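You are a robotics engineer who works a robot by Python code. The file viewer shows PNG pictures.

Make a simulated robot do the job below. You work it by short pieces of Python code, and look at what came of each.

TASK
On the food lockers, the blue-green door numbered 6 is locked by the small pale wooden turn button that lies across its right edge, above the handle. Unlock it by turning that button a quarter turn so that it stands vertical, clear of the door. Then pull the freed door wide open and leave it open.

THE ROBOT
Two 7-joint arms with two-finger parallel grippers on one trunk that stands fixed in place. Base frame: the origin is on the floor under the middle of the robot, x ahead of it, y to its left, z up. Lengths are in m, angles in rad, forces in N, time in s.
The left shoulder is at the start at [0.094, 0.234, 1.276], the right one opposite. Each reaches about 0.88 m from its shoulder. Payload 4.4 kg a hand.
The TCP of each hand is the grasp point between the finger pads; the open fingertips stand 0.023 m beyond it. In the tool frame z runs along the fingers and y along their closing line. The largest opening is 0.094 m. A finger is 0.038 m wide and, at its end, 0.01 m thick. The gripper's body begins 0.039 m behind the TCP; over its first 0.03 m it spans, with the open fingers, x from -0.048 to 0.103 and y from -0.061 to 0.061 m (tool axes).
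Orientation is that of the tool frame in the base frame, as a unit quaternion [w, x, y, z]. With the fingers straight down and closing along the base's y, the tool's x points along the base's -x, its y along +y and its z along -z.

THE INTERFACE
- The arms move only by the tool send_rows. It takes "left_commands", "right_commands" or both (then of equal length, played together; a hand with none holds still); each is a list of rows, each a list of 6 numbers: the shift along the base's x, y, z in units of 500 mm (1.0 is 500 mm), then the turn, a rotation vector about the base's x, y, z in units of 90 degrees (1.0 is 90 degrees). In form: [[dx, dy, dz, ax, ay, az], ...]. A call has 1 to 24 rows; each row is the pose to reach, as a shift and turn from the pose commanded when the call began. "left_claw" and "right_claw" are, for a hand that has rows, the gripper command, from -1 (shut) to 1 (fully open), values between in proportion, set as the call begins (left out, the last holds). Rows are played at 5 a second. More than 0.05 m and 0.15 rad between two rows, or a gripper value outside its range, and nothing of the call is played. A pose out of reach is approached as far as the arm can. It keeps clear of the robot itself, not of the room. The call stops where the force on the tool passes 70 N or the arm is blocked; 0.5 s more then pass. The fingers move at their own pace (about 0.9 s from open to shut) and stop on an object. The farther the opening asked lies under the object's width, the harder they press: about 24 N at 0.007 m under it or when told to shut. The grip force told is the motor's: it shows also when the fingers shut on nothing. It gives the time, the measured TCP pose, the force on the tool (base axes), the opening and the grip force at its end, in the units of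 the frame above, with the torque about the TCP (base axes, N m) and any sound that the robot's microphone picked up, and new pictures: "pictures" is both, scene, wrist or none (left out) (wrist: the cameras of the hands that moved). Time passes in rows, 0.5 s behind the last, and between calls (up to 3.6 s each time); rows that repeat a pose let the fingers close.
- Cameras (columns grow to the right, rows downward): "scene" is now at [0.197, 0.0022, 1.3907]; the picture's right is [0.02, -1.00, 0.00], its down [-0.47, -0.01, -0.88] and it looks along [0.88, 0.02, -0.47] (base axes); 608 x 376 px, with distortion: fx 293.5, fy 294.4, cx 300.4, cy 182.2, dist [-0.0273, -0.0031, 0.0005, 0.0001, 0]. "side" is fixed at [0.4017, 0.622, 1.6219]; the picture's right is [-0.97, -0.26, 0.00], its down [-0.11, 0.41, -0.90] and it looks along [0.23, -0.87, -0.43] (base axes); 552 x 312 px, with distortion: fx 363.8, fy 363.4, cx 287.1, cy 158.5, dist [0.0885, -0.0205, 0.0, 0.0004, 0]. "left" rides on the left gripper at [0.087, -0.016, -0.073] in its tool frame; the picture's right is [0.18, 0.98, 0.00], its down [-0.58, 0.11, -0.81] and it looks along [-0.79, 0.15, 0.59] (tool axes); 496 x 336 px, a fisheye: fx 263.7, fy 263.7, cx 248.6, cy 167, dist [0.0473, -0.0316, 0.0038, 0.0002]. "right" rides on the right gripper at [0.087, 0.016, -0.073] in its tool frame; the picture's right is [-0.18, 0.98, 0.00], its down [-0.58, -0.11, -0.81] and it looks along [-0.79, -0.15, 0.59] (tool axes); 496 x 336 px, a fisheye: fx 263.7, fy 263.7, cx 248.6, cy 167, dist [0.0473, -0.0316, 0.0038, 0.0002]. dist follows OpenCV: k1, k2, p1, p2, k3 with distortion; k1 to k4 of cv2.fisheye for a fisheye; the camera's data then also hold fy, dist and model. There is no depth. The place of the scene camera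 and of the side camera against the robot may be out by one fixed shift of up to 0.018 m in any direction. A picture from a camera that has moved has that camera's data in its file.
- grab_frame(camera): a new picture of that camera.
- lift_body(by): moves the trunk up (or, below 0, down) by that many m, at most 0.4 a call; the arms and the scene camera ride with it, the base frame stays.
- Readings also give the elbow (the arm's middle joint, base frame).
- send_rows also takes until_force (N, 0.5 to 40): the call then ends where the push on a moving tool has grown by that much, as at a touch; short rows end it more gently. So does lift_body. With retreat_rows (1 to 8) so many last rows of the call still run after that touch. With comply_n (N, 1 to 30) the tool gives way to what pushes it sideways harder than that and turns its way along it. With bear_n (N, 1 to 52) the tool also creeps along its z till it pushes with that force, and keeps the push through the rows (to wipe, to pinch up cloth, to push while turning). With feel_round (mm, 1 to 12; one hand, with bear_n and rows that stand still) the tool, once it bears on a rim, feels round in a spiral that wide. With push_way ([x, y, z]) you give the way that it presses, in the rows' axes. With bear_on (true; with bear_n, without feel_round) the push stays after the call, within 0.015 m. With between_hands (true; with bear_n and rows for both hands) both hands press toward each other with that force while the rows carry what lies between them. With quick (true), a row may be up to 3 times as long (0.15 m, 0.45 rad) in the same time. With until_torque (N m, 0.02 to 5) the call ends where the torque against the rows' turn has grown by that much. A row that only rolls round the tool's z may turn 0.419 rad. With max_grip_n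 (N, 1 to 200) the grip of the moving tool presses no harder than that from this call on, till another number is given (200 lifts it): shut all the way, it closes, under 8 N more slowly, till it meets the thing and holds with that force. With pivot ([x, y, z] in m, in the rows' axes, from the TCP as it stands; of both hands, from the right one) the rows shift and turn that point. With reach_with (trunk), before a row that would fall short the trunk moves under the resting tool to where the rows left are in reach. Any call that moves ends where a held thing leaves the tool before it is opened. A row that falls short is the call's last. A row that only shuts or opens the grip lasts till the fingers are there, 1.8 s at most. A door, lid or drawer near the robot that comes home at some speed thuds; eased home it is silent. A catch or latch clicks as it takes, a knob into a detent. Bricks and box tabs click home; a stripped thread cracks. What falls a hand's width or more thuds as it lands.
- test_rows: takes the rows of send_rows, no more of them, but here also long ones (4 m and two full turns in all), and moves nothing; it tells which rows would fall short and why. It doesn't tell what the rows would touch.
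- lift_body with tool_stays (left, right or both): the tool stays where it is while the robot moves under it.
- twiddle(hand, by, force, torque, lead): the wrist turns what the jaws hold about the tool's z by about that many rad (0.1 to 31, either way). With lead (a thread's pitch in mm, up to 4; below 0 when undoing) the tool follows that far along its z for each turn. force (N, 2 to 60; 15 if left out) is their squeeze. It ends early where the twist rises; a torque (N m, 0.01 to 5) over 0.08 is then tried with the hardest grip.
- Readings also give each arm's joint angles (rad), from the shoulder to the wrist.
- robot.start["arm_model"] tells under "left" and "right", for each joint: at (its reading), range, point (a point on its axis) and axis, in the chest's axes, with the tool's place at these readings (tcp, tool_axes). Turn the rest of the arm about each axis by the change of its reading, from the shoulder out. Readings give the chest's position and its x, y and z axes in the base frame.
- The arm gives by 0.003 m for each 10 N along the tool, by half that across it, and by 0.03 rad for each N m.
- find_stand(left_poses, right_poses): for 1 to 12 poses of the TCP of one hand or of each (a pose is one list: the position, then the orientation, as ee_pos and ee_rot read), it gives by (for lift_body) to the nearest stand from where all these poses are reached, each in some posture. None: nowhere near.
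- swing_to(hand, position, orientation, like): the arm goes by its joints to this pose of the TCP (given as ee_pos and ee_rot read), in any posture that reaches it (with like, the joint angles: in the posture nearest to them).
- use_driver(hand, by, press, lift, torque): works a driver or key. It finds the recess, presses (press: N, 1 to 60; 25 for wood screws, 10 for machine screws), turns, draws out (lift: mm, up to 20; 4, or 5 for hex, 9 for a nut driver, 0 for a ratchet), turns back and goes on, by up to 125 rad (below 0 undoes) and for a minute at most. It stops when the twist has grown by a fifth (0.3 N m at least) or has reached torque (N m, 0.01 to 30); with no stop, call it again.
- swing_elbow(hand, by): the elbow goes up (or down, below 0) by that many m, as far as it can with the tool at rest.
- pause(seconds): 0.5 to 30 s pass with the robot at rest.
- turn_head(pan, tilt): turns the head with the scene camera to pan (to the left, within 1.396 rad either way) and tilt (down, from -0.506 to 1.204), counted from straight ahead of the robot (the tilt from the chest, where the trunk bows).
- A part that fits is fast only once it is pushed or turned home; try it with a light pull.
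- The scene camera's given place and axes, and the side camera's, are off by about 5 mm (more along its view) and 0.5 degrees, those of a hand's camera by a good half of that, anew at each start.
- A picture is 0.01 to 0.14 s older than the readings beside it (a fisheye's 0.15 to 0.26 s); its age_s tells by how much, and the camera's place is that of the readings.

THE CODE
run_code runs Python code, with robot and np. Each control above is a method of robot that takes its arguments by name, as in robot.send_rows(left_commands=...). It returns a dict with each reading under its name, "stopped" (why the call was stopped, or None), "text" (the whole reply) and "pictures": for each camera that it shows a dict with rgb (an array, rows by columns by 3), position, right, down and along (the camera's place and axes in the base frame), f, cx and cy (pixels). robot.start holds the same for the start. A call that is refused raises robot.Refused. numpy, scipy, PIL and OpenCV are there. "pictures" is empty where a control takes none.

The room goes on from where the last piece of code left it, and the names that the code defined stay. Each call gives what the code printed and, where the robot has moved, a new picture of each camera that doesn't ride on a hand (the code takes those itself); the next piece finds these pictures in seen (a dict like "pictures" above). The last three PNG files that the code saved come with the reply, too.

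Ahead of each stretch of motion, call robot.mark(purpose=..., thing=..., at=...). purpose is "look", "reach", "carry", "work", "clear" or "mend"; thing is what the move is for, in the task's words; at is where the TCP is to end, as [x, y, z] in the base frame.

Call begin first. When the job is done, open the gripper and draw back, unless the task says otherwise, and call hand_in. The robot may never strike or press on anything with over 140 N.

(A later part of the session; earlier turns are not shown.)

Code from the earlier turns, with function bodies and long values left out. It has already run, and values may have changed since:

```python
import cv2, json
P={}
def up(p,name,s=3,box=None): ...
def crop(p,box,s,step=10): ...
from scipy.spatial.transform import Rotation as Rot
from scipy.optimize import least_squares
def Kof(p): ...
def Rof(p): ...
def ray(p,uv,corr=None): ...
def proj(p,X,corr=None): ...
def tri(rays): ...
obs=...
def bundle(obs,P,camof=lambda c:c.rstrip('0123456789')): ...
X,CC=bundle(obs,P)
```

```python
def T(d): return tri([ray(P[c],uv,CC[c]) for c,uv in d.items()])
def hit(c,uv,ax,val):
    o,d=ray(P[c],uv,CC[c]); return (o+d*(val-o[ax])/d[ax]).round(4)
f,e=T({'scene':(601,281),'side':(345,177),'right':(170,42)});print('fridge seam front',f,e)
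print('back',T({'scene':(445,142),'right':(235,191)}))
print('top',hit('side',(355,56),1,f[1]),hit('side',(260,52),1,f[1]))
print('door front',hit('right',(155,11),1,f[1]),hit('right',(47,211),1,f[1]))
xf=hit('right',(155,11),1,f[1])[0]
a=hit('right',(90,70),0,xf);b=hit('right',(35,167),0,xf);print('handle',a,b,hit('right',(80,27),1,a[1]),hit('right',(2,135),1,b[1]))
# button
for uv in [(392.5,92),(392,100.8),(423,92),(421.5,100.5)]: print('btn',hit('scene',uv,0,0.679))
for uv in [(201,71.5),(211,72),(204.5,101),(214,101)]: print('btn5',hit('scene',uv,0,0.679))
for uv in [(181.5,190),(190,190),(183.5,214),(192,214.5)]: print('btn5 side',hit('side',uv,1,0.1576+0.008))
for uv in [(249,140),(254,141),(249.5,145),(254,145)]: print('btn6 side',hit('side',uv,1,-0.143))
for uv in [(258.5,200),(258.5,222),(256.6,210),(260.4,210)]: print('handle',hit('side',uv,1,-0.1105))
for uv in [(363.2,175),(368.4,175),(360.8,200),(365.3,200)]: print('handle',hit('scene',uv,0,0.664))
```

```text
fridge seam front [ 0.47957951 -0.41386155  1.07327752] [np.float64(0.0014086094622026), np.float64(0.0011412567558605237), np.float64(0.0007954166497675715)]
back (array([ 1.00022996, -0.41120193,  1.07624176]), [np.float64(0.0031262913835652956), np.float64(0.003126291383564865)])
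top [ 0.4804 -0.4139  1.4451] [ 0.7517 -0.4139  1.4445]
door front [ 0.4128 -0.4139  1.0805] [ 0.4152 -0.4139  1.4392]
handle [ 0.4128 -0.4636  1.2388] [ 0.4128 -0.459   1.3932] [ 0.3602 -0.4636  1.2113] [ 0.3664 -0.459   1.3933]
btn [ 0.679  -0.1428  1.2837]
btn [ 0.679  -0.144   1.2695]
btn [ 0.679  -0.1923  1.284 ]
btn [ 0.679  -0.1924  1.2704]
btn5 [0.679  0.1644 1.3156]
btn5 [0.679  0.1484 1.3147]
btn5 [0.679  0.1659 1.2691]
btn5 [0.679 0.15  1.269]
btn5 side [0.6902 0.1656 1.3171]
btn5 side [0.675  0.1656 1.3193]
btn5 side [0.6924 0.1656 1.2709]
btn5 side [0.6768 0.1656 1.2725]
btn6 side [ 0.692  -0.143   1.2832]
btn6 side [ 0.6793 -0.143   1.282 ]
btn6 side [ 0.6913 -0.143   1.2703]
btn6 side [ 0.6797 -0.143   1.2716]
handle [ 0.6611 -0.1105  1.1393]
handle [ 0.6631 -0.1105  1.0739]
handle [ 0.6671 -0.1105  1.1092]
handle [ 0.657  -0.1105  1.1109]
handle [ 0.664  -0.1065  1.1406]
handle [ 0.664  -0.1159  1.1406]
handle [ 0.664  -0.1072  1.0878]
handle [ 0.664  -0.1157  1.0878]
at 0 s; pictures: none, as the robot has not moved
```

```python
S=robot.start
AM=S['arm_model']
def q2R(q): return Rot.from_quat([q[1],q[2],q[3],q[0]])
def R2q(R): q=R.as_quat(); return [q[3],q[0],q[1],q[2]]
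def fk(h,q,st=S):
    m=AM[h]; R=np.eye(3); t=np.zeros(3); pts=[]
    for i in range(7):
        p=np.array(m['point'][i]); a=np.array(m['axis'][i]); a=a/np.linalg.norm(a)
        pts.append(R@p+t)
        Ri=Rot.from_rotvec(a*(q[i]-m['at'][i])).as_matrix()
        t=R@(p-Ri@p)+t; R=R@Ri
    C=np.array(st['chest axes']).T; c=np.array(st['chest position'])
    return C@(R@np.array(m['tcp'])+t)+c, C@R@np.array(m['tool_axes']).T, np.array(pts)@C.T+c
p,R,pts=fk('left',S['left_joint angles']);print(p,R.round(3),pts.round(3))
def ik(h,p,R,q0,w=0.02):
    lo,hi=np.array(AM[h]['range']).T
    q0=np.clip(q0,lo+1e-3,hi-1e-3)
    def r(q):
        a,B,_=fk(h,q); return np.r_[(a-p)*5,Rot.from_matrix(B@R.as_matrix().T).as_rotvec(),(q-q0)*w]
    s=least_squares(r,q0,bounds=(lo,hi)); return s.x,np.abs(s.fun[:6]).max()
def frame(z,x):
    z=np.array(z,float);z/=np.linalg.norm(z);x=np.array(x,float);x-=z*(x@z);x/=np.linalg.norm(x)
    return Rot.from_matrix(np.c_[x,np.cross(z,x),z])
def rows_for(poses,p0,R0):
    return [list(np.r_[(p-p0)/0.5,(R*R0.inv()).as_rotvec()/(np.pi/2)]) for p,R in poses]
def lin(p0,R0,p1,R1,n,ease=False):
    rv=(R1*R0.inv()).as_rotvec(); out=[]
    for i in range(1,n+1):
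        s=i/n
        if ease: s=0.5*s+0.5*(3*s*s-2*s**3)
        out.append((p0+(p1-p0)*s,Rot.from_rotvec(rv*s)*R0))
    return out
p0=np.array(S['left_ee_pos']);R0=q2R(S['left_ee_rot'])
for name,xdir in [('cam right->down',[0,-1,0]),('cam left->up',[0,1,0])]:
    Rb=frame([1,0,0],xdir); Rh=Rot.from_rotvec([np.pi/2,0,0])*Rb
    pre=np.array([0.60,-0.17,1.277]); g=np.array([0.667,-0.17,1.277]); g2=np.array([0.667,-0.185,1.292])
    hp=np.array([0.66,-0.111,1.105]); H=np.array([0.70,0.134,1.105])
    segs=[lin(p0,R0,pre,Rb,16),lin(pre,Rb,g,Rb,4),lin(g,Rb,g2,Rh,8),lin(g2,Rh,hp,Rh,8),
      [(H+Rot.from_rotvec([0,0,-a]).apply(hp-H),Rot.from_rotvec([0,0,-a])*Rh) for a in np.radians(np.linspace(8,100,12))]]
    q=np.array(S['left_joint angles']);print(name)
    for sg in segs:
        for i,(p,R) in enumerate(sg):
            q,e=ik('left',p,R,q)
            if i%4==3: print(p.round(3),q.round(2),round(e,4),'elbow',fk('left',q)[2][3].round(3))
    poses=[x for sg in segs for x in sg[1::2]]
    print(robot.test_rows(left_commands=rows_for(poses,p0,R0))['text'])
```

```text
[0.37998227 0.08626641 1.51339681] [[-1.    -0.001 -0.   ]
 [-0.001  1.    -0.001]
 [ 0.    -0.001 -1.   ]] [[0.074 0.169 1.245]
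 [0.095 0.233 1.277]
 [0.169 0.287 1.341]
 [0.348 0.388 1.507]
 [0.373 0.299 1.575]
 [0.38  0.087 1.675]
 [0.38  0.086 1.62 ]]
cam right->down
[0.433 0.024 1.454] [ 2.15  1.   -1.04  1.93 -1.16  1.58 -1.29] 0.0001 elbow [0.362 0.391 1.488]
[ 0.489 -0.041  1.395] [ 2.09  0.89 -1.18  2.06 -1.75  1.34 -0.74] 0.0001 elbow [0.393 0.359 1.468]
[ 0.544 -0.105  1.336] [ 2.01  0.64 -1.34  2.01 -2.42  1.47 -0.15] 0.0001 elbow [0.438 0.277 1.424]
[ 0.6   -0.17   1.277] [ 1.94  0.31 -1.51  1.68 -2.86  1.71  0.27] 0.0001 elbow [0.456 0.167 1.36 ]
[ 0.667 -0.17   1.277] [ 1.94  0.3  -1.56  1.48 -2.86  1.52  0.26] 0.0 elbow [0.456 0.164 1.358]
[ 0.667 -0.178  1.284] [ 2.12  0.27 -1.76  1.46 -2.68  1.44 -0.36] 0.0001 elbow [0.432 0.137 1.413]
[ 0.667 -0.185  1.292] [ 2.28  0.21 -1.94  1.43 -2.51  1.34 -1.  ] 0.0001 elbow [0.4   0.104 1.454]
[ 0.664 -0.148  1.199] [ 2.16  0.2  -2.04  1.54 -2.63  1.42 -0.84] 0.0 elbow [0.424 0.113 1.414]
[ 0.66  -0.111  1.105] [ 2.02  0.17 -2.14  1.57 -2.75  1.5  -0.7 ] 0.0 elbow [0.444 0.119 1.36 ]
[ 0.533 -0.049  1.105] [ 2.49 -0.12 -2.57  2.14 -2.86  1.56  0.12] 0.1367 elbow [ 0.329 -0.005  1.45 ]
[0.459 0.073 1.105] [ 2.67 -0.4  -2.57  2.51 -2.86  1.92  0.46] 0.4898 elbow [ 0.249 -0.081  1.417]
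[0.466 0.216 1.105] [ 2.59 -0.4  -2.57  2.51 -2.86  2.01  0.42] 1.1266 elbow [ 0.268 -0.077  1.401]
left hand would fall short: row 19, 20, 21, 22, 23, 24 (row 19: the arm would meet the robot's body; short by 0.015 m and 0.052 rad; another posture of the arm reaches the last pose; with reach_with the robot looks for a place from which the rows are in reach)
cam left->up
[0.433 0.024 1.454] [ 2.26  0.82 -1.15  1.8  -1.18  2.   -1.95] 0.0 elbow [0.371 0.321 1.516]
[ 0.489 -0.041  1.395] [ 2.27  0.64 -1.34  1.83 -1.65  1.92 -2.23] 0.0 elbow [0.39  0.252 1.509]
[ 0.544 -0.105  1.336] [ 2.28  0.46 -1.59  1.8  -2.1   1.76 -2.42] 0.0 elbow [0.399 0.186 1.493]
[ 0.6   -0.17   1.277] [ 2.27  0.27 -1.86  1.68 -2.54  1.55 -2.53] 0.0 elbow [0.403 0.122 1.461]
[ 0.667 -0.17   1.277] [ 2.21  0.25 -1.9   1.48 -2.58  1.39 -2.59] 0.0 elbow [0.416 0.124 1.439]
[ 0.667 -0.178  1.284] [ 2.6  -0.02 -2.4   1.44 -2.18  1.02 -3.  ] 0.0005 elbow [0.31  0.016 1.497]
[ 0.667 -0.185  1.292] [ 2.76 -0.09 -2.57  1.65 -2.52  0.88 -3.  ] 0.2896 elbow [ 0.257 -0.012  1.515]
[ 0.664 -0.148  1.199] [ 2.63 -0.15 -2.57  1.7  -2.47  1.05 -3.  ] 0.2729 elbow [ 0.292 -0.019  1.476]
[ 0.66  -0.111  1.105] [ 2.42 -0.15 -2.57  1.7  -2.49  1.22 -3.  ] 0.2797 elbow [ 0.343 -0.008  1.424]
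[ 0.533 -0.049  1.105] [ 2.5  -0.13 -2.57  2.14 -2.86  1.55 -3.  ] 0.1321 elbow [ 0.327 -0.007  1.45 ]
[0.459 0.073 1.105] [ 2.67 -0.4  -2.57  2.51 -2.86  1.92 -2.68] 0.4898 elbow [ 0.249 -0.081  1.417]
[0.466 0.216 1.105] [ 2.59 -0.4  -2.57  2.51 -2.86  2.01 -2.72] 1.1262 elbow [ 0.268 -0.077  1.401]
left hand would fall short: row 12, 13, 14, 19, 20, 21, 22, 23, 24 (row 12: the arm would meet the robot's body; short by 0.005 m and 0.367 rad; another posture of the arm reaches the last pose; with reach_with the robot looks for a place from which the rows are in reach)
at 0 s; pictures: scene, side
```

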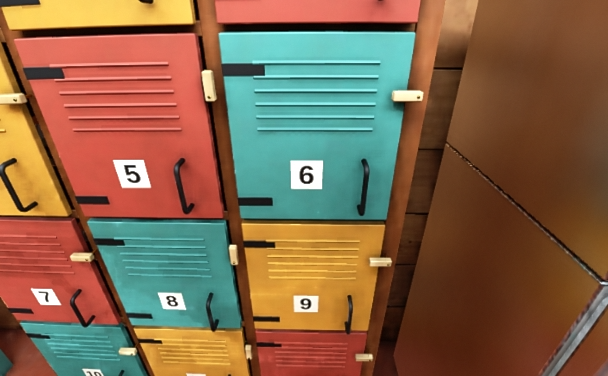

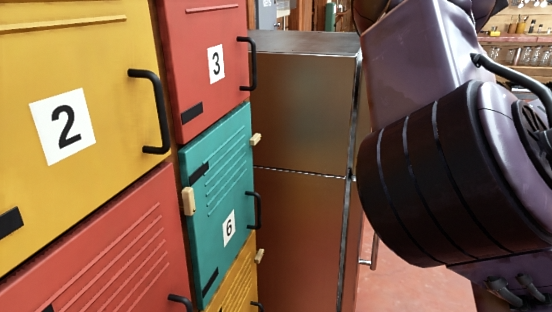

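```python
rng=np.random.default_rng(0)
def allik(h,p,R,n=40):
    lo,hi=np.array(AM[h]['range']).T; out=[]
    for i in range(n):
        q,e=ik(h,p,R,rng.uniform(lo,hi),w=0.003)
        if e<2e-3: out.append(q)
    return out
H=np.array([0.70,0.134,1.105]); hp=np.array([0.66,-0.111,1.105])
def doorpose(a,Rh): 
    r=Rot.from_rotvec([0,0,-np.radians(a)]); return H+r.apply(hp-H),r*Rh
import time;t=time.time()
Rh=frame([1,0,0],[0,0,1])
for nm,(p,R) in [('btn',(g,frame([1,0,0],[0,1,0]))),('h0',doorpose(0,Rh)),('h50',doorpose(50,Rh)),('h95',doorpose(95,Rh))]:
    sol=allik('left',p,R,30); print(nm,p.round(3))
    sol.sort(key=lambda q:(q[5]>0,fk('left',q)[2][3][2]))
    for q in sol: print('  ',q.round(2),fk('left',q)[2][3].round(2))
print(time.time()-t)
```

```text
btn [ 0.667 -0.17   1.277]
   [ 1.06 -0.4  -0.31  1.45 -0.89 -1.12 -0.91] [0.34 0.03 1.05]
   [ 1.06 -0.4  -0.31  1.45 -0.89 -1.12 -0.91] [0.34 0.03 1.05]
   [ 1.12 -0.28 -0.43  1.46 -0.78 -1.23 -0.81] [0.37 0.07 1.06]
   [ 1.2  -0.15 -0.57  1.46 -0.65 -1.33 -0.68] [0.4  0.1  1.08]
   [ 1.72  0.26 -1.29  1.48  0.04 -1.56  0.01] [0.47 0.18 1.28]
   [ 2.02  0.29 -1.66  1.48  0.37 -1.49  0.36] [0.45 0.15 1.39]
   [ 2.69 -0.14 -2.57  1.46  1.06 -0.88  1.07] [ 0.27 -0.02  1.49]
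   [ 2.69 -0.14 -2.57  1.46  1.06 -0.88  1.07] [ 0.27 -0.02  1.49]
   [ 1.06 -0.4  -0.31  1.45  2.25  1.12  2.23] [0.34 0.03 1.05]
   [ 1.06 -0.4  -0.31  1.45  2.25  1.12  2.23] [0.34 0.03 1.05]
   [ 1.98  0.3  -1.62  1.48 -2.81  1.5  -2.83] [0.45 0.16 1.37]
   [ 2.32  0.2  -2.04  1.48 -2.48  1.31 -2.47] [0.39 0.1  1.46]
   [ 2.43  0.14 -2.18  1.47 -2.37  1.22 -2.36] [0.36 0.07 1.48]
h0 [ 0.66  -0.111  1.105]
   [ 0.59 -0.4  -0.36  1.54 -1.07 -0.78 -2.4 ] [0.24 0.07 0.95]
   [ 1.37  0.31 -1.38  1.57 -0.28 -1.54 -1.45] [0.46 0.23 1.15]
   [ 1.38  0.31 -1.39  1.57 -0.28 -1.54 -1.45] [0.46 0.23 1.16]
   [ 1.42  0.31 -1.43  1.57 -0.24 -1.56 -1.41] [0.46 0.23 1.17]
   [ 1.82  0.27 -1.89  1.57  0.17 -1.57 -0.95] [0.47 0.17 1.3 ]
   [ 2.35 -0.16 -2.57  1.55  0.78 -1.21 -0.27] [ 0.36 -0.01  1.4 ]
   [ 0.59 -0.4  -0.36  1.54  2.07  0.78  0.74] [0.24 0.07 0.95]
   [ 0.59 -0.4  -0.36  1.54  2.07  0.78  0.74] [0.24 0.07 0.95]
   [ 0.59 -0.4  -0.36  1.54  2.07  0.78  0.74] [0.24 0.07 0.95]
   [ 0.85 -0.   -0.75  1.56  2.35  1.19  1.1 ] [0.35 0.18 0.98]
   [ 1.18  0.24 -1.15  1.57  2.67  1.46  1.47] [0.43 0.23 1.09]
   [ 1.21  0.26 -1.19  1.57  2.7   1.47  1.51] [0.44 0.23 1.1 ]
   [ 1.29  0.28 -1.28  1.57  2.78  1.51  1.59] [0.45 0.23 1.12]
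   [ 1.38  0.31 -1.38  1.57  2.86  1.54  1.69] [0.46 0.23 1.16]
   [ 1.92  0.23 -2.02  1.57 -2.86  1.54  2.32] [0.46 0.15 1.33]
   [ 2.11  0.11 -2.24  1.56 -2.66  1.45  2.55] [0.43 0.09 1.38]
h50 [0.487 0.007 1.105]
   [ 0.21  0.07 -0.34  2.3   0.64 -0.87  2.81] [0.15 0.25 0.88]
   [ 0.09 -0.4  -0.13  2.29  0.7  -1.2   2.34] [0.1  0.09 0.9 ]
   [ 0.09 -0.4  -0.13  2.29  0.7  -1.2   2.34] [0.1  0.09 0.9 ]
   [ 0.09 -0.4  -0.13  2.29  0.7  -1.2   2.34] [0.1  0.09 0.9 ]
   [ 0.09 -0.4  -0.13  2.29  0.7  -1.2   2.34] [0.1  0.09 0.9 ]
   [ 0.36  0.41 -0.54  2.31  0.41 -0.66 -2.97] [0.21 0.37 0.92]
   [ 0.46  0.55 -0.65  2.31  0.23 -0.61 -2.67] [0.24 0.41 0.95]
   [ 0.65  0.75 -0.87  2.32 -0.11 -0.59 -2.15] [0.29 0.46 1.02]
   [ 0.77  0.84 -1.01  2.33 -0.29 -0.62 -1.88] [0.32 0.47 1.06]
   [ 0.8   0.85 -1.04  2.33 -0.31 -0.63 -1.83] [0.33 0.47 1.07]
   [ 0.93  0.91 -1.19  2.33 -0.45 -0.68 -1.62] [0.35 0.48 1.11]
   [ 1.3   0.97 -1.6   2.34 -0.66 -0.86 -1.2 ] [0.4  0.46 1.21]
   [ 1.55  0.93 -1.87  2.33 -0.73 -1.01 -0.98] [0.42 0.43 1.28]
   [ 1.56  0.93 -1.88  2.33 -0.73 -1.01 -0.97] [0.42 0.43 1.28]
   [ 1.74  0.86 -2.07  2.33 -0.75 -1.13 -0.82] [0.43 0.39 1.33]
   [ 2.17  0.46 -2.57  2.31 -0.66 -1.55 -0.34] [0.43 0.22 1.44]
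   [ 0.22  0.09 -0.35  2.3  -2.51  0.86 -0.31] [0.15 0.26 0.88]
   [ 0.32  0.34 -0.49  2.31 -2.66  0.7   0.05] [0.2  0.34 0.9 ]
   [ 0.38  0.43 -0.56  2.31 -2.75  0.65  0.21] [0.22 0.37 0.92]
   [ 0.43  0.52 -0.62  2.31 -2.86  0.62  0.4 ] [0.24 0.4  0.94]
   [ 0.43  0.52 -0.62  2.31 -2.86  0.62  0.4 ] [0.24 0.4  0.94]
   [ 0.43  0.52 -0.62  2.31 -2.86  0.62  0.4 ] [0.24 0.4  0.94]
   [ 0.43  0.52 -0.62  2.31 -2.86  0.62  0.4 ] [0.24 0.4  0.94]
   [ 0.77  0.84 -1.01  2.33  2.86  0.62  1.25] [0.32 0.47 1.06]
   [ 0.78  0.84 -1.02  2.33  2.84  0.62  1.28] [0.32 0.47 1.06]
h95 [0.459 0.195 1.105]
   [ 0.37  0.07  0.4   2.04  1.81 -1.87  2.36] [0.21 0.27 0.89]
   [ 0.32  0.22  0.28  2.04  1.89 -1.71  2.31] [0.2  0.32 0.9 ]
   [ 0.43 -0.05  0.51  2.04  1.75 -2.01  2.39] [0.23 0.23 0.9 ]
   [ 0.27  0.5   0.08  2.04  2.07 -1.42  2.19] [0.18 0.42 0.93]
   [ 0.3   0.91 -0.22  2.04  2.39 -1.08  1.91] [0.18 0.53 1.02]
   [ 0.32  0.98 -0.28  2.04  2.47 -1.02  1.84] [0.19 0.54 1.04]
   [ 0.51  1.26 -0.64  2.05  2.86 -0.87  1.47] [0.21 0.58 1.14]
   [ 0.51  1.26 -0.64  2.05  2.86 -0.87  1.47] [0.21 0.58 1.14]
   [ 1.15  1.46 -1.49  2.07 -2.86 -0.87  0.92] [0.26 0.58 1.27]
   [ 1.15  1.46 -1.49  2.07 -2.86 -0.87  0.92] [0.26 0.58 1.27]
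   [ 1.95  1.22 -2.57  2.05 -2.33 -1.15  0.38] [0.34 0.49 1.4 ]
   [ 0.34  0.16  0.33  2.04 -1.28  1.77 -0.81] [0.2 0.3 0.9]
   [ 0.4   0.    0.46  2.04 -1.36  1.94 -0.76] [0.22 0.25 0.9 ]
   [ 0.28  0.43  0.13  2.04 -1.12  1.49 -0.92] [0.18 0.4  0.92]
   [ 0.28  0.44  0.12  2.04 -1.11  1.48 -0.93] [0.18 0.4  0.92]
   [ 0.27  0.66 -0.03  2.04 -0.96  1.28 -1.05] [0.18 0.47 0.96]
   [ 0.28  0.78 -0.11  2.04 -0.87  1.18 -1.13] [0.18 0.5  0.99]
   [ 0.88  1.43 -1.15  2.06  0.1   0.84 -2.04] [0.24 0.58 1.23]
   [ 1.09  1.46 -1.42  2.07  0.25  0.86 -2.19] [0.26 0.58 1.26]
   [ 1.24  1.46 -1.61  2.07  0.33  0.88 -2.28] [0.27 0.57 1.28]
   [ 1.31  1.46 -1.69  2.07  0.37  0.89 -2.32] [0.27 0.57 1.29]
   [ 1.39  1.45 -1.8   2.07  0.42  0.91 -2.37] [0.28 0.56 1.3 ]
12.09807825088501
at 0 s; pictures: none, as the robot has not moved
```

```python
Rb=frame([1,0,0],[0,-1,0]); Rv=frame([1,0,0],[0,0,-1])
for pit in [20,30,40,50]:
    Rh=Rot.from_rotvec([0,np.radians(pit),0])*Rv
    zt=Rh.as_matrix()[:,2]
    poses=[(pre,Rb),(g,Rb),(g2,Rv),(g2-[0.05,0,0],Rv),(hp-[0.06,0,-0.02],Rh),(hp,Rh)]+[doorpose(a,Rh) for a in range(10,101,10)]
    r=robot.test_rows(left_commands=rows_for(poses,p0,R0))
    print(pit,r['text'])
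    q=np.array(S['left_joint angles']);pp,RR=p0,R0
    for p,R in poses:
        for a,b in lin(pp,RR,p,R,8): q,e=ik('left',a,b,q)
        pp,RR=p,R
        if pit in(30,40):print('  ',p.round(3),q.round(2),round(e,4),'elbow',fk('left',q)[2][3].round(3))
print(r.keys())
```

```text
20 left hand would fall short: row 9, 10, 11, 12, 13, 14, 15, 16 (row 9: joint 5 at its end (1 is at the shoulder); short by 0.031 m and 0.122 rad; another posture of the arm reaches the last pose; with reach_with the robot looks for a place from which the rows are in reach)
30 every row is in reach
   [ 0.6   -0.17   1.277] [ 1.94  0.31 -1.51  1.68 -2.86  1.71  0.27] 0.0002 elbow [0.456 0.167 1.36 ]
   [ 0.667 -0.17   1.277] [ 1.94  0.3  -1.56  1.48 -2.86  1.52  0.26] 0.0 elbow [0.456 0.164 1.358]
   [ 0.667 -0.185  1.292] [ 2.28  0.21 -1.94  1.43 -2.51  1.34 -1.  ] 0.0001 elbow [0.4   0.104 1.454]
   [ 0.617 -0.185  1.292] [ 2.33  0.23 -1.91  1.58 -2.47  1.45 -0.95] 0.0 elbow [0.389 0.104 1.473]
   [ 0.6   -0.111  1.125] [ 2.1   0.34 -1.92  1.77 -2.31  1.28 -0.95] 0.0 elbow [0.439 0.167 1.413]
   [ 0.66  -0.111  1.105] [ 2.03  0.32 -1.95  1.58 -2.34  1.15 -1.04] 0.0 elbow [0.449 0.165 1.384]
   [ 0.618 -0.1    1.105] [ 2.05  0.4  -1.96  1.79 -2.48  1.11 -0.99] 0.0 elbow [0.448 0.194 1.401]
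   [ 0.579 -0.083  1.105] [ 2.06  0.5  -1.98  1.98 -2.64  1.06 -0.97] 0.0 elbow [0.446 0.229 1.412]
   [ 0.543 -0.058  1.105] [ 2.05  0.61 -2.01  2.14 -2.82  1.   -0.98] 0.0 elbow [0.442 0.27  1.418]
   [ 0.512 -0.028  1.105] [ 1.7   0.83 -1.7   2.27 -2.86  0.97 -1.43] 0.0002 elbow [0.441 0.379 1.322]
   [0.487 0.007 1.105] [ 1.56  1.   -1.6   2.37 -2.86  0.79 -1.65] 0.0 elbow [0.41  0.444 1.296]
   [0.468 0.046 1.105] [ 1.55  1.16 -1.65  2.41 -2.86  0.51 -1.78] 0.0 elbow [0.371 0.491 1.31 ]
   [0.456 0.088 1.105] [ 1.64  1.31 -1.8   2.4  -2.85  0.19 -1.91] 0.0 elbow [0.332 0.521 1.34 ]
   [0.452 0.131 1.105] [ 1.82  1.39 -2.06  2.34 -2.86 -0.15 -2.02] 0.0 elbow [0.303 0.53  1.378]
   [0.455 0.174 1.105] [ 2.03  1.39 -2.35  2.22 -2.86 -0.48 -2.14] 0.0 elbow [0.294 0.521 1.413]
   [0.466 0.216 1.105] [ 2.15  1.32 -2.56  2.07 -2.86 -0.78 -2.27] 0.0 elbow [0.303 0.5   1.439]
40 left hand would fall short: row 16 (row 16: joint 3, 5 at its end (1 is at the shoulder); short by 0.038 m and 0.14 rad; another posture of the arm reaches the last pose; with reach_with the robot looks for a place from which the rows are in reach)
   [ 0.6   -0.17   1.277] [ 1.94  0.31 -1.51  1.68 -2.86  1.71  0.27] 0.0002 elbow [0.456 0.167 1.36 ]
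   [ 0.667 -0.17   1.277] [ 1.94  0.3  -1.56  1.48 -2.86  1.52  0.26] 0.0 elbow [0.456 0.164 1.358]
   [ 0.667 -0.185  1.292] [ 2.28  0.21 -1.94  1.43 -2.51  1.34 -1.  ] 0.0001 elbow [0.4   0.104 1.454]
   [ 0.617 -0.185  1.292] [ 2.33  0.23 -1.91  1.58 -2.47  1.45 -0.95] 0.0 elbow [0.389 0.104 1.473]
   [ 0.6   -0.111  1.125] [ 2.08  0.38 -1.86  1.73 -2.14  1.19 -1.1 ] 0.0 elbow [0.442 0.182 1.412]
   [ 0.66  -0.111  1.105] [ 2.01  0.35 -1.89  1.54 -2.15  1.09 -1.22] 0.0 elbow [0.452 0.178 1.383]
   [ 0.618 -0.1    1.105] [ 2.03  0.44 -1.9   1.75 -2.27  1.03 -1.19] 0.0 elbow [0.45  0.208 1.399]
   [ 0.579 -0.083  1.105] [ 2.04  0.53 -1.91  1.94 -2.4   0.97 -1.19] 0.0 elbow [0.447 0.243 1.41 ]
   [ 0.543 -0.058  1.105] [ 2.03  0.64 -1.92  2.1  -2.54  0.9  -1.22] 0.0 elbow [0.441 0.283 1.416]
   [ 0.512 -0.028  1.105] [ 2.01  0.77 -1.95  2.23 -2.67  0.79 -1.28] 0.0 elbow [0.43  0.329 1.418]
   [0.487 0.007 1.105] [ 2.    0.91 -2.    2.33 -2.79  0.64 -1.37] 0.0 elbow [0.411 0.379 1.418]
   [0.468 0.046 1.105] [ 1.98  1.06 -2.05  2.39 -2.86  0.44 -1.53] 0.0 elbow [0.383 0.431 1.416]
   [0.456 0.088 1.105] [ 2.01  1.2  -2.15  2.39 -2.86  0.18 -1.74] 0.0 elbow [0.348 0.471 1.421]
   [0.452 0.131 1.105] [ 2.12  1.27 -2.34  2.34 -2.86 -0.12 -1.92] 0.0 elbow [0.319 0.487 1.44 ]
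   [0.455 0.174 1.105] [ 2.24  1.27 -2.55  2.24 -2.86 -0.41 -2.09] 0.0 elbow [0.305 0.483 1.462]
   [0.466 0.216 1.105] [ 2.17  1.28 -2.57  2.09 -2.86 -0.67 -2.25] 0.0932 elbow [0.311 0.489 1.447]
50 left hand would fall short: row 15, 16 (row 15: joint 3, 5 at its end (1 is at the shoulder); short by 0.031 m and 0.122 rad; another posture of the arm reaches the last pose; with reach_with the robot looks for a place from which the rows are in reach)
dict_keys(['stopped', 'text', 'left hand would fall short', 'pictures'])
at 0 s; pictures: scene, side
```

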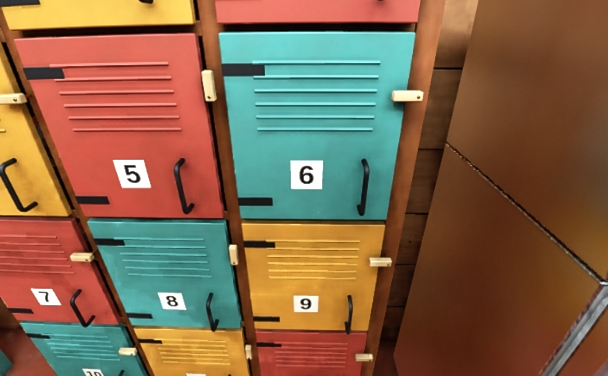

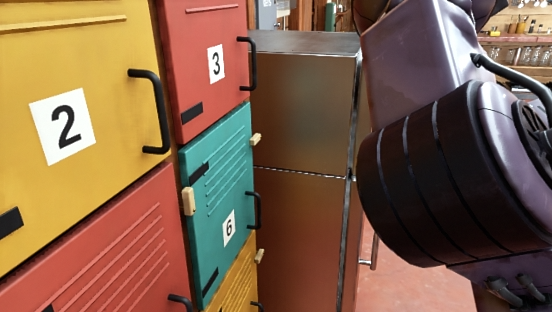

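```python
def ik_elbow(h,p,R,q0,ez):
    lo,hi=np.array(AM[h]['range']).T
    q0=np.clip(q0,lo+1e-3,hi-1e-3)
    def r(q):
        a,B,pts=fk(h,q); return np.r_[(a-p)*5,Rot.from_matrix(B@R.as_matrix().T).as_rotvec(),(pts[3][2]-ez)*0.3]
    s=least_squares(r,q0,bounds=(lo,hi)); return s.x,np.abs(s.fun[:6]).max()
for pit,yaw,ez in [(30,0,1.25),(30,0,1.15),(20,0,1.15),(30,10,1.2),(35,15,1.35)]:
    Rh=Rot.from_rotvec([0,0,-np.radians(yaw)])*Rot.from_rotvec([0,np.radians(pit),0])*Rv
    q,e=ik_elbow('left',hp,Rh,np.array([2.03,0.32,-1.95,1.58,-2.34,1.15,-1.04]),ez)
    print(pit,yaw,ez,q.round(2),e)
    for a in range(2,101,2):
        p,R=doorpose(a,Rh); q,e=ik('left',p,R,q)
        if a%20==0: print('  ',a,q.round(2),round(e,4),'elbow',fk('left',q)[2][3].round(3))
```

```text
30 0 1.25 [ 1.62  0.38 -1.45  1.58 -2.66  1.44 -1.43] 2.870733512017054e-10
   20 [ 1.58  0.58 -1.49  1.98 -2.73  1.3  -1.48] 0.0 elbow [0.468 0.304 1.26 ]
   40 [ 1.54  0.84 -1.53  2.27 -2.82  1.02 -1.6 ] 0.0 elbow [0.438 0.396 1.274]
   60 [ 1.54  1.16 -1.63  2.41 -2.85  0.52 -1.8 ] 0.0 elbow [0.371 0.492 1.307]
   80 [ 1.82  1.39 -2.06  2.34 -2.86 -0.15 -2.02] 0.0001 elbow [0.303 0.53  1.378]
   100 [ 2.15  1.32 -2.56  2.07 -2.86 -0.78 -2.27] 0.0 elbow [0.303 0.5   1.439]
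30 0 1.15 [ 1.4   0.32 -1.19  1.58 -2.86  1.54 -1.67] 0.0006396058710142379
   20 [ 1.32  0.52 -1.21  1.98 -2.83  1.4  -1.76] 0.0 elbow [0.453 0.312 1.165]
   40 [ 1.26  0.79 -1.23  2.27 -2.76  1.12 -1.91] 0.0 elbow [0.422 0.409 1.179]
   60 [ 1.25  1.14 -1.3   2.41 -2.57  0.61 -2.18] 0.0001 elbow [0.357 0.509 1.236]
   80 [ 1.95  1.35 -2.22  2.33 -2.4  -0.19 -2.47] 0.0002 elbow [0.311 0.515 1.402]
   100 [ 2.15  1.31 -2.57  2.07 -2.86 -0.78 -2.27] 0.0 elbow [0.303 0.5   1.439]
20 0 1.15 [ 1.59  0.36 -1.48  1.6  -2.86  1.49 -1.37] 0.003091441869931977
   20 [ 1.95  0.5  -1.93  2.   -2.86  1.24 -0.95] 0.0006 elbow [0.458 0.241 1.375]
   40 [ 0.62  0.35 -0.62  2.26 -2.86  1.2  -2.7 ] 0.0266 elbow [0.299 0.329 0.95 ]
   60 [ 0.51  0.67 -0.5   2.39 -2.31  0.95 -2.98] 0.0001 elbow [0.259 0.445 0.983]
   80 [ 1.72  1.4  -2.03  2.32 -2.3  -0.28 -2.64] 0.0003 elbow [0.302 0.538 1.358]
   100 [ 1.99  1.37 -2.42  2.04 -2.81 -0.88 -2.32] 0.0 elbow [0.3   0.521 1.404]
30 10 1.2 [ 1.46  0.41 -1.28  1.64 -2.77  1.35 -1.67] 2.3670464893710275e-09
   20 [ 1.4   0.61 -1.31  2.   -2.76  1.18 -1.77] 0.0 elbow [0.456 0.334 1.203]
   40 [ 1.37  0.87 -1.35  2.25 -2.7   0.86 -1.93] 0.0 elbow [0.422 0.424 1.225]
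   60 [ 1.48  1.19 -1.56  2.35 -2.52  0.33 -2.23] 0.0001 elbow [0.362 0.502 1.295]
   80 [ 2.03  1.28 -2.31  2.25 -2.66 -0.38 -2.28] 0.0001 elbow [0.324 0.495 1.419]
   100 [ 2.13  1.23 -2.57  1.99 -2.86 -0.94 -2.35] 0.0347 elbow [0.328 0.479 1.44 ]
35 15 1.35 [ 1.88  0.45 -1.78  1.63 -2.44  1.01 -1.35] 4.440892098500626e-15
   20 [ 1.87  0.65 -1.79  1.98 -2.63  0.85 -1.39] 0.0 elbow [0.456 0.298 1.364]
   40 [ 1.85  0.88 -1.84  2.22 -2.81  0.59 -1.52] 0.0 elbow [0.429 0.381 1.372]
   60 [ 1.86  1.13 -1.97  2.31 -2.86  0.15 -1.79] 0.0 elbow [0.375 0.46  1.386]
   80 [ 2.09  1.24 -2.35  2.22 -2.86 -0.42 -2.09] 0.0 elbow [0.331 0.48  1.434]
   100 [ 2.13  1.17 -2.57  1.97 -2.86 -0.95 -2.38] 0.1005 elbow [0.34  0.463 1.443]
at 0 s; pictures: none, as the robot has not moved
```

```python
qs=np.array(S['left_joint angles'])
def jpath(h,qa,qb,n=10):
    pa=fk(h,qa)[0];pb=fk(h,qb)[0];u=(pb-pa)/np.linalg.norm(pb-pa)
    for s in np.linspace(0,1,n+1):
        p,R,pts=fk(h,qa+(qb-qa)*s); t=np.clip((p-pa)@u,0,np.linalg.norm(pb-pa))
        print('   %.1f'%s,p.round(3),'z',R[:,2].round(2),'x',R[:,0].round(2),'wrist',pts[5].round(2),'elbow',pts[3].round(2),'dev %.3f'%np.linalg.norm(p-pa-t*u))
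for ez in [1.15,1.3]:
    qb,e=ik_elbow('left',np.array([0.59,-0.17,1.277]),frame([1,0,0],[0,1,0]),np.array([1.72,0.26,-1.29,1.48,0.04,-1.56,0.01]),ez)
    print('btn',ez,qb.round(2),e);jpath('left',qs,qb)
for ez in [1.05,1.25]:
    qb,e=ik_elbow('left',np.array([0.57,-0.11,1.105]),frame([1,0,0],[0,0,1]),np.array([1.37,0.31,-1.38,1.57,-0.28,-1.54,-1.45]),ez)
    print('handle',ez,qb.round(2),e);jpath('left',qs,qb)
# right arm on the button
pr=np.array(S['right_ee_pos']);Rr=q2R(S['right_ee_rot'])
for xd in ([0,1,0],[0,-1,0]):
    Rbb=frame([1,0,0],xd);Rvv=Rot.from_rotvec([np.pi/2,0,0])*Rbb
    poses=[(pre,Rbb),(g,Rbb),(g2,Rvv),(g2-[0.08,0,0],Rvv)]
    print(xd,robot.test_rows(right_commands=rows_for(poses,pr,Rr))['text'])
    q=np.array(S['right_joint angles']);pp,RR=pr,Rr
    for p,R in poses:
        for a,b in lin(pp,RR,p,R,10): q,e=ik('right',a,b,q)
        pp,RR=p,R
        print('  ',p.round(3),q.round(2),round(e,4),'elbow',fk('right',q)[2][3].round(3))
```

```text
btn 1.15 [ 1.38  0.09 -0.94  1.69 -0.37 -1.71 -0.41] 2.5857233021397974e-11
   0.0 [0.38  0.086 1.513] z [-0. -0. -1.] x [-1. -0.  0.] wrist [0.38 0.09 1.68] elbow [0.35 0.39 1.51] dev 0.000
   0.1 [0.389 0.002 1.486] z [-0.14 -0.32 -0.94] x [-0.98 -0.05  0.16] wrist [0.41 0.05 1.64] elbow [0.38 0.36 1.49] dev 0.050
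   0.2 [ 0.393 -0.075  1.476] z [-0.27 -0.61 -0.75] x [-0.92 -0.07  0.39] wrist [0.44 0.02 1.6 ] elbow [0.41 0.34 1.46] dev 0.103
   0.3 [ 0.401 -0.139  1.479] z [-0.34 -0.82 -0.46] x [-0.77 -0.04  0.64] wrist [ 0.46 -0.01  1.55] elbow [0.43 0.32 1.43] dev 0.150
   0.4 [ 0.421 -0.186  1.489] z [-0.31 -0.94 -0.12] x [-0.53  0.06  0.84] wrist [ 0.47 -0.03  1.51] elbow [0.45 0.29 1.39] dev 0.184
   0.5 [ 0.453 -0.217  1.495] z [-0.15 -0.97  0.19] x [-0.25  0.23  0.94] wrist [ 0.48 -0.06  1.46] elbow [0.46 0.27 1.35] dev 0.201
   0.6 [ 0.495 -0.23   1.489] z [ 0.11 -0.9   0.42] x [0.04 0.43 0.9 ] wrist [ 0.48 -0.08  1.42] elbow [0.47 0.24 1.31] dev 0.199
   0.7 [ 0.54  -0.229  1.463] z [ 0.41 -0.75  0.52] x [0.24 0.64 0.73] wrist [ 0.47 -0.11  1.38] elbow [0.47 0.22 1.27] dev 0.177
   0.8 [ 0.577 -0.216  1.416] z [ 0.71 -0.53  0.46] x [0.31 0.83 0.47] wrist [ 0.46 -0.13  1.34] elbow [0.47 0.2  1.23] dev 0.134
   0.9 [ 0.597 -0.195  1.351] z [ 0.92 -0.27  0.27] x [0.22 0.95 0.2 ] wrist [ 0.45 -0.15  1.31] elbow [0.46 0.18 1.19] dev 0.074
   1.0 [ 0.59  -0.17   1.277] z [ 1.  0. -0.] x [0. 1. 0.] wrist [ 0.43 -0.17  1.28] elbow [0.45 0.15 1.15] dev 0.000
btn 1.3 [ 1.77  0.28 -1.33  1.7   0.1  -1.78  0.08] 2.1568108410363607e-10
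   0.0 [0.38  0.086 1.513] z [-0. -0. -1.] x [-1. -0.  0.] wrist [0.38 0.09 1.68] elbow [0.35 0.39 1.51] dev 0.000
   0.1 [0.381 0.004 1.491] z [-0.15 -0.31 -0.94] x [-0.97 -0.11  0.2 ] wrist [0.41 0.06 1.64] elbow [0.37 0.37 1.5 ] dev 0.054
   0.2 [ 0.382 -0.071  1.484] z [-0.29 -0.59 -0.76] x [-0.87 -0.18  0.47] wrist [0.43 0.02 1.61] elbow [0.39 0.35 1.48] dev 0.109
   0.3 [ 0.391 -0.135  1.489] z [-0.34 -0.8  -0.49] x [-0.64 -0.19  0.74] wrist [ 0.45 -0.    1.57] elbow [0.41 0.32 1.46] dev 0.156
   0.4 [ 0.414 -0.185  1.496] z [-0.27 -0.94 -0.2 ] x [-0.32 -0.11  0.94] wrist [ 0.46 -0.03  1.53] elbow [0.42 0.3  1.44] dev 0.189
   0.5 [ 0.451 -0.221  1.496] z [-0.09 -0.99  0.06] x [0.04 0.06 1.  ] wrist [ 0.47 -0.06  1.49] elbow [0.44 0.28 1.42] dev 0.205
   0.6 [ 0.497 -0.24   1.481] z [ 0.18 -0.96  0.23] x [0.35 0.28 0.89] wrist [ 0.47 -0.08  1.44] elbow [0.45 0.26 1.4 ] dev 0.200
   0.7 [ 0.544 -0.242  1.448] z [ 0.48 -0.82  0.29] x [0.51 0.54 0.67] wrist [ 0.47 -0.11  1.4 ] elbow [0.46 0.24 1.38] dev 0.175
   0.8 [ 0.58  -0.23   1.398] z [ 0.75 -0.61  0.25] x [0.5  0.77 0.4 ] wrist [ 0.46 -0.13  1.36] elbow [0.46 0.22 1.35] dev 0.130
   0.9 [ 0.597 -0.204  1.338] z [ 0.94 -0.33  0.13] x [0.31 0.94 0.16] wrist [ 0.45 -0.15  1.32] elbow [0.47 0.19 1.33] dev 0.069
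   1.0 [ 0.59  -0.17   1.277] z [ 1.  0. -0.] x [0. 1. 0.] wrist [ 0.43 -0.17  1.28] elbow [0.47 0.17 1.3 ] dev 0.000
handle 1.05 [ 1.08  0.22 -1.18  1.82 -0.57 -1.65 -1.78] 1.0182826803983858e-12
   0.0 [0.38  0.086 1.513] z [-0. -0. -1.] x [-1. -0.  0.] wrist [0.38 0.09 1.68] elbow [0.35 0.39 1.51] dev 0.000
   0.1 [0.404 0.01  1.468] z [-0.14 -0.3  -0.94] x [-0.99  0.04  0.14] wrist [0.43 0.06 1.62] elbow [0.38 0.37 1.48] dev 0.050
   0.2 [ 0.422 -0.059  1.435] z [-0.26 -0.58 -0.78] x [-0.96  0.08  0.26] wrist [0.46 0.03 1.56] elbow [0.41 0.35 1.44] dev 0.098
   0.3 [ 0.442 -0.118  1.412] z [-0.3  -0.8  -0.52] x [-0.92  0.1   0.38] wrist [0.49 0.01 1.5 ] elbow [0.44 0.34 1.4 ] dev 0.141
   0.4 [ 0.468 -0.162  1.393] z [-0.24 -0.94 -0.23] x [-0.86  0.1   0.49] wrist [ 0.51 -0.01  1.43] elbow [0.45 0.32 1.35] dev 0.172
   0.5 [ 0.501 -0.19   1.373] z [-0.08 -1.    0.05] x [-0.79  0.09  0.61] wrist [ 0.51 -0.03  1.36] elbow [0.47 0.31 1.3 ] dev 0.189
   0.6 [ 0.537 -0.2    1.344] z [ 0.17 -0.95  0.26] x [-0.69  0.07  0.72] wrist [ 0.51 -0.05  1.3 ] elbow [0.47 0.29 1.25] dev 0.188
   0.7 [ 0.57  -0.194  1.301] z [ 0.46 -0.81  0.36] x [-0.57  0.04  0.82] wrist [ 0.49 -0.06  1.24] elbow [0.47 0.28 1.19] dev 0.169
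   0.8 [ 0.591 -0.174  1.244] z [ 0.74 -0.59  0.34] x [-0.41  0.02  0.91] wrist [ 0.47 -0.08  1.19] elbow [0.45 0.26 1.14] dev 0.131
   0.9 [ 0.593 -0.144  1.176] z [ 0.93 -0.31  0.21] x [-0.22  0.    0.98] wrist [ 0.44 -0.09  1.14] elbow [0.44 0.25 1.1 ] dev 0.074
   1.0 [ 0.57  -0.11   1.105] z [1. 0. 0.] x [0. 0. 1.] wrist [ 0.41 -0.11  1.11] elbow [0.41 0.23 1.05] dev 0.000
handle 1.25 [ 1.66  0.3  -1.71  1.82  0.   -1.85 -1.13] 1.1687269901861086e-09
   0.0 [0.38  0.086 1.513] z [-0. -0. -1.] x [-1. -0.  0.] wrist [0.38 0.09 1.68] elbow [0.35 0.39 1.51] dev 0.000
   0.1 [0.391 0.005 1.474] z [-0.16 -0.29 -0.94] x [-0.98 -0.02  0.17] wrist [0.42 0.05 1.63] elbow [0.37 0.37 1.49] dev 0.059
   0.2 [ 0.402 -0.069  1.447] z [-0.28 -0.56 -0.78] x [-0.93 -0.05  0.37] wrist [0.45 0.02 1.57] elbow [0.39 0.35 1.47] dev 0.115
   0.3 [ 0.419 -0.132  1.426] z [-0.31 -0.77 -0.55] x [-0.82 -0.07  0.56] wrist [ 0.47 -0.01  1.52] elbow [0.41 0.33 1.45] dev 0.162
   0.4 [ 0.448 -0.182  1.405] z [-0.22 -0.92 -0.31] x [-0.67 -0.08  0.73] wrist [ 0.48 -0.03  1.46] elbow [0.43 0.31 1.43] dev 0.196
   0.5 [ 0.486 -0.214  1.376] z [-0.02 -0.99 -0.1 ] x [-0.5  -0.08  0.86] wrist [ 0.49 -0.05  1.39] elbow [0.45 0.29 1.4 ] dev 0.212
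   0.6 [ 0.529 -0.228  1.335] z [ 0.25 -0.97  0.02] x [-0.31 -0.06  0.95] wrist [ 0.49 -0.07  1.33] elbow [0.46 0.27 1.37] dev 0.207
   0.7 [ 0.566 -0.222  1.281] z [ 0.54 -0.84  0.07] x [-0.16 -0.03  0.99] wrist [ 0.48 -0.09  1.27] elbow [0.47 0.25 1.34] dev 0.181
   0.8 [ 0.588 -0.197  1.219] z [ 0.79 -0.62  0.05] x [-0.05  0.01  1.  ] wrist [ 0.46 -0.1   1.21] elbow [0.47 0.23 1.31] dev 0.135
   0.9 [ 0.591 -0.158  1.158] z [ 0.95 -0.32  0.01] x [-0.    0.02  1.  ] wrist [ 0.44 -0.11  1.16] elbow [0.47 0.22 1.28] dev 0.072
   1.0 [ 0.57  -0.11   1.105] z [1. 0. 0.] x [0. 0. 1.] wrist [ 0.41 -0.11  1.1 ] elbow [0.47 0.2  1.25] dev 0.000
[0, 1, 0] right hand would fall short: row 1, 2, 3, 4 (row 1: joint 5 at its end (1 is at the shoulder); short by 0.025 m and 0.192 rad; another posture of the arm reaches the last pose; with reach_with the robot looks for a place from which the rows are in reach)
   [ 0.6   -0.17   1.277] [ 2.57  0.81 -2.57  2.29 -2.86  1.31  1.06] 0.0582 elbow [ 0.319 -0.315  1.569]
   [ 0.667 -0.17   1.277] [ 2.5   0.76 -2.57  2.07 -2.86  1.17  1.05] 0.0674 elbow [ 0.342 -0.303  1.553]
   [ 0.667 -0.185  1.292] [ 2.53  0.83 -2.57  2.08 -2.86  1.13  2.57] 0.0738 elbow [ 0.329 -0.324  1.557]
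   [ 0.587 -0.185  1.292] [ 2.61  0.9  -2.57  2.33 -2.86  1.29  2.57] 0.0637 elbow [ 0.3   -0.344  1.574]
[0, -1, 0] right hand would fall short: row 1, 2, 3, 4 (row 1: joint 5 at its end (1 is at the shoulder); short by 0.018 m and 0.14 rad; another posture of the arm reaches the last pose; with reach_with the robot looks for a place from which the rows are in reach)
   [ 0.6   -0.17   1.277] [ 2.57  0.81 -2.57  2.29 -2.86  1.31 -2.08] 0.0583 elbow [ 0.319 -0.315  1.569]
   [ 0.667 -0.17   1.277] [ 2.5   0.76 -2.57  2.07 -2.86  1.17 -2.09] 0.0674 elbow [ 0.342 -0.303  1.553]
   [ 0.667 -0.185  1.292] [ 2.53  0.83 -2.57  2.08 -2.86  1.13 -0.57] 0.0738 elbow [ 0.329 -0.324  1.557]
   [ 0.587 -0.185  1.292] [ 2.61  0.9  -2.57  2.33 -2.86  1.29 -0.57] 0.0637 elbow [ 0.3   -0.344  1.574]
at 0 s; pictures: scene, side
```

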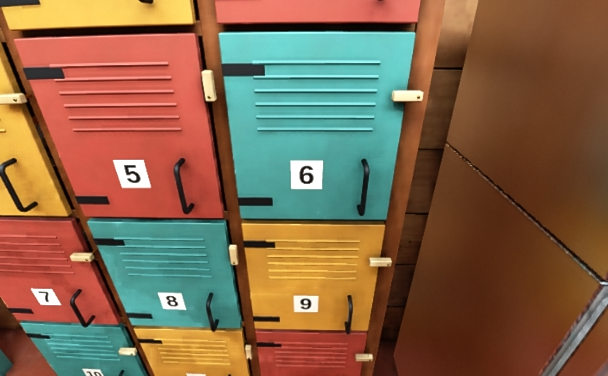

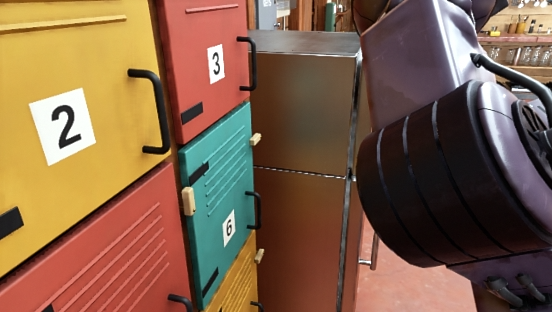

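```python
def Rhand(yaw,pit): return Rot.from_rotvec([0,0,-np.radians(yaw)])*Rot.from_rotvec([0,np.radians(pit),0])*Rv
t=time.time()
for pit in [25,30,35,40,45]:
  for y0,y1 in [(0,0),(0,-20),(15,-15),(-10,-10)]:
    Rh=Rhand(y0,pit)
    poses=[(pre,Rb),(g,Rb),(g2,Rv),(g2-[0.05,0,0],Rv),(hp-0.06*Rh.as_matrix()[:,2],Rh),(hp,Rh)]
    for a in np.linspace(9.5,95,10): poses.append((doorpose(a,Rh)[0],Rhand(a+y0+(y1-y0)*a/95,pit)))
    p,R=poses[-1];poses.append((p-0.09*R.as_matrix()[:,2],R))
    r=robot.test_rows(left_commands=rows_for(poses,p0,R0))
    print(pit,y0,y1,r['text'][:150])
print(time.time()-t)
```

```text
25 0 0 left hand would fall short: row 9, 10, 11, 12, 13, 14, 17 (row 9: joint 5 at its end (1 is at the shoulder); short by 0.007 m and 0.035 rad; another p
25 0 -20 left hand would fall short: row 10, 11, 12, 13, 14, 15, 16, 17 (row 10: joint 5 at its end (1 is at the shoulder); short by 0.027 m and 0.087 rad; ano
25 15 -15 left hand would fall short: row 9, 10, 11, 12, 13, 17 (row 9: joint 5 at its end (1 is at the shoulder); short by 0.035 m and 0.105 rad; another postu
25 -10 -10 left hand would fall short: row 10, 11, 12, 13, 14, 15, 16, 17 (row 10: joint 5 at its end (1 is at the shoulder); short by 0.011 m and 0.052 rad; ano
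30 0 0 left hand would fall short: row 17 (row 17: joint 3, 5 at its end (1 is at the shoulder); short by 0.062 m and 0.0 rad; another posture of the arm rea
30 0 -20 left hand would fall short: row 17 (row 17: joint 3, 5 at its end (1 is at the shoulder); short by 0.044 m and 0.0 rad; another posture of the arm rea
30 15 -15 left hand would fall short: row 17 (row 17: joint 3, 5 at its end (1 is at the shoulder); short by 0.049 m and 0.0 rad; another posture of the arm rea
30 -10 -10 left hand would fall short: row 17 (row 17: joint 3, 5 at its end (1 is at the shoulder); short by 0.052 m and 0.0 rad; another posture of the arm rea
35 0 0 left hand would fall short: row 17 (row 17: joint 3, 5 at its end (1 is at the shoulder); short by 0.087 m and 0.0 rad; another posture of the arm rea
35 0 -20 left hand would fall short: row 17 (row 17: joint 3, 5 at its end (1 is at the shoulder); short by 0.063 m and 0.0 rad; another posture of the arm rea
35 15 -15 left hand would fall short: row 17 (row 17: joint 3, 5 at its end (1 is at the shoulder); short by 0.068 m and 0.0 rad; another posture of the arm rea
35 -10 -10 left hand would fall short: row 17 (row 17: joint 3, 5 at its end (1 is at the shoulder); short by 0.074 m and 0.0 rad; another posture of the arm rea
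40 0 0 left hand would fall short: row 16, 17 (row 16: joint 3, 5 at its end (1 is at the shoulder); short by 0.016 m and 0.07 rad; another posture of the ar
40 0 -20 left hand would fall short: row 17 (row 17: joint 3, 5 at its end (1 is at the shoulder); short by 0.082 m and 0.0 rad; another posture of the arm rea
40 15 -15 left hand would fall short: row 17 (row 17: joint 3, 5 at its end (1 is at the shoulder); short by 0.088 m and 0.0 rad; another posture of the arm rea
40 -10 -10 left hand would fall short: row 16, 17 (row 16: joint 3, 5 at its end (1 is at the shoulder); short by 0.005 m and 0.017 rad; another posture of the a
45 0 0 left hand would fall short: row 16, 17 (row 16: joint 3, 5 at its end (1 is at the shoulder); short by 0.035 m and 0.14 rad; another posture of the ar
45 0 -20 left hand would fall short: row 16, 17 (row 16: joint 3, 5 at its end (1 is at the shoulder); short by 0.014 m and 0.035 rad; another posture of the a
45 15 -15 left hand would fall short: row 16, 17 (row 16: joint 3, 5 at its end (1 is at the shoulder); short by 0.02 m and 0.052 rad; another posture of the ar
45 -10 -10 left hand would fall short: row 16, 17 (row 16: joint 3, 5 at its end (1 is at the shoulder); short by 0.024 m and 0.105 rad; another posture of the a
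37.85238003730774
at 0 s; pictures: scene, side
```

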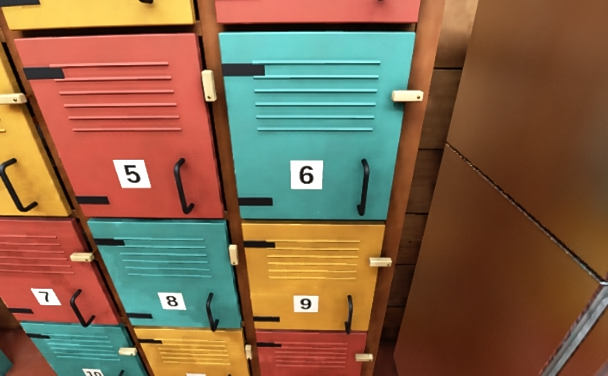

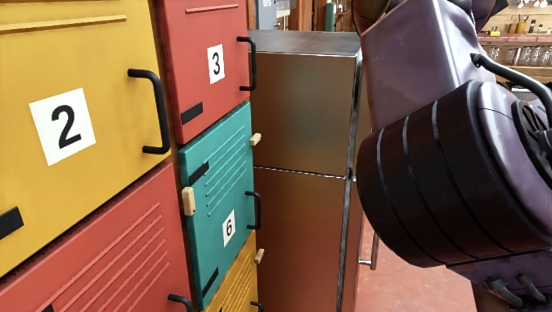

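```python
cmd={'p':p0.copy(),'R':R0}
def go(poses,**kw):
    r=robot.send_rows(left_commands=rows_for(poses,cmd['p'],cmd['R']),**kw)
    if r['stopped'] is None and 'comply_n' not in kw: cmd['p'],cmd['R']=poses[-1]
    else: cmd['p'],cmd['R']=np.array(r['left_ee_pos']),q2R(r['left_ee_rot'])
    print('\n'.join(l for l in r['text'].split('\n') if not l.startswith('right_')))
    return r
def claw(w): return 2*w/0.094-1
pre=np.array([0.605,-0.172,1.277])
poses=lin(p0,R0,pre,Rb,19,ease=True)
tr=robot.test_rows(left_commands=rows_for(poses,p0,R0));print(tr['text'])
if 'every row' in tr['text']:
    robot.mark(purpose='reach',thing='turn button of door 6',at=[0.667,-0.172,1.277])
    r=go(poses,left_claw=claw(0.046),pictures='wrist')
    P['left1']=robot.grab_frame(camera='left')['pictures']['left']
    up(P['left1'],'a.png',3)
```

```text
every row is in reach
time: 4.3
left_ee_pos: [0.6053, -0.1716, 1.2778]
left_ee_rot: [-0.499, 0.501, -0.499, 0.501]
left_wrist_force: [-0.3, 0.2, -0.8]
left_ft_torque: [0.01, -0.01, 0.01]
left_width: 0.0457
left_finger_force: 0.0
left_joint angles: [2.138, 0.286, -1.731, 1.644, -2.656, 1.6, 0.483]
left_elbow: [0.4248, 0.1418, 1.4203]
left joints allow a turn about the tool's z of: [1.047, -2.618]
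trunk travel left (down, up): [-0.255, 0.133]
chest position: [0.0526, -0.0009, 1.2474]
chest axes: [[0.9962, 0.0, -0.0873], [0.0, 1.0, 0.0001], [0.0873, -0.0001, 0.9962]]
head pan, tilt: [0.019, 0.492]
at 4 s; pictures: scene, side, a.png
```

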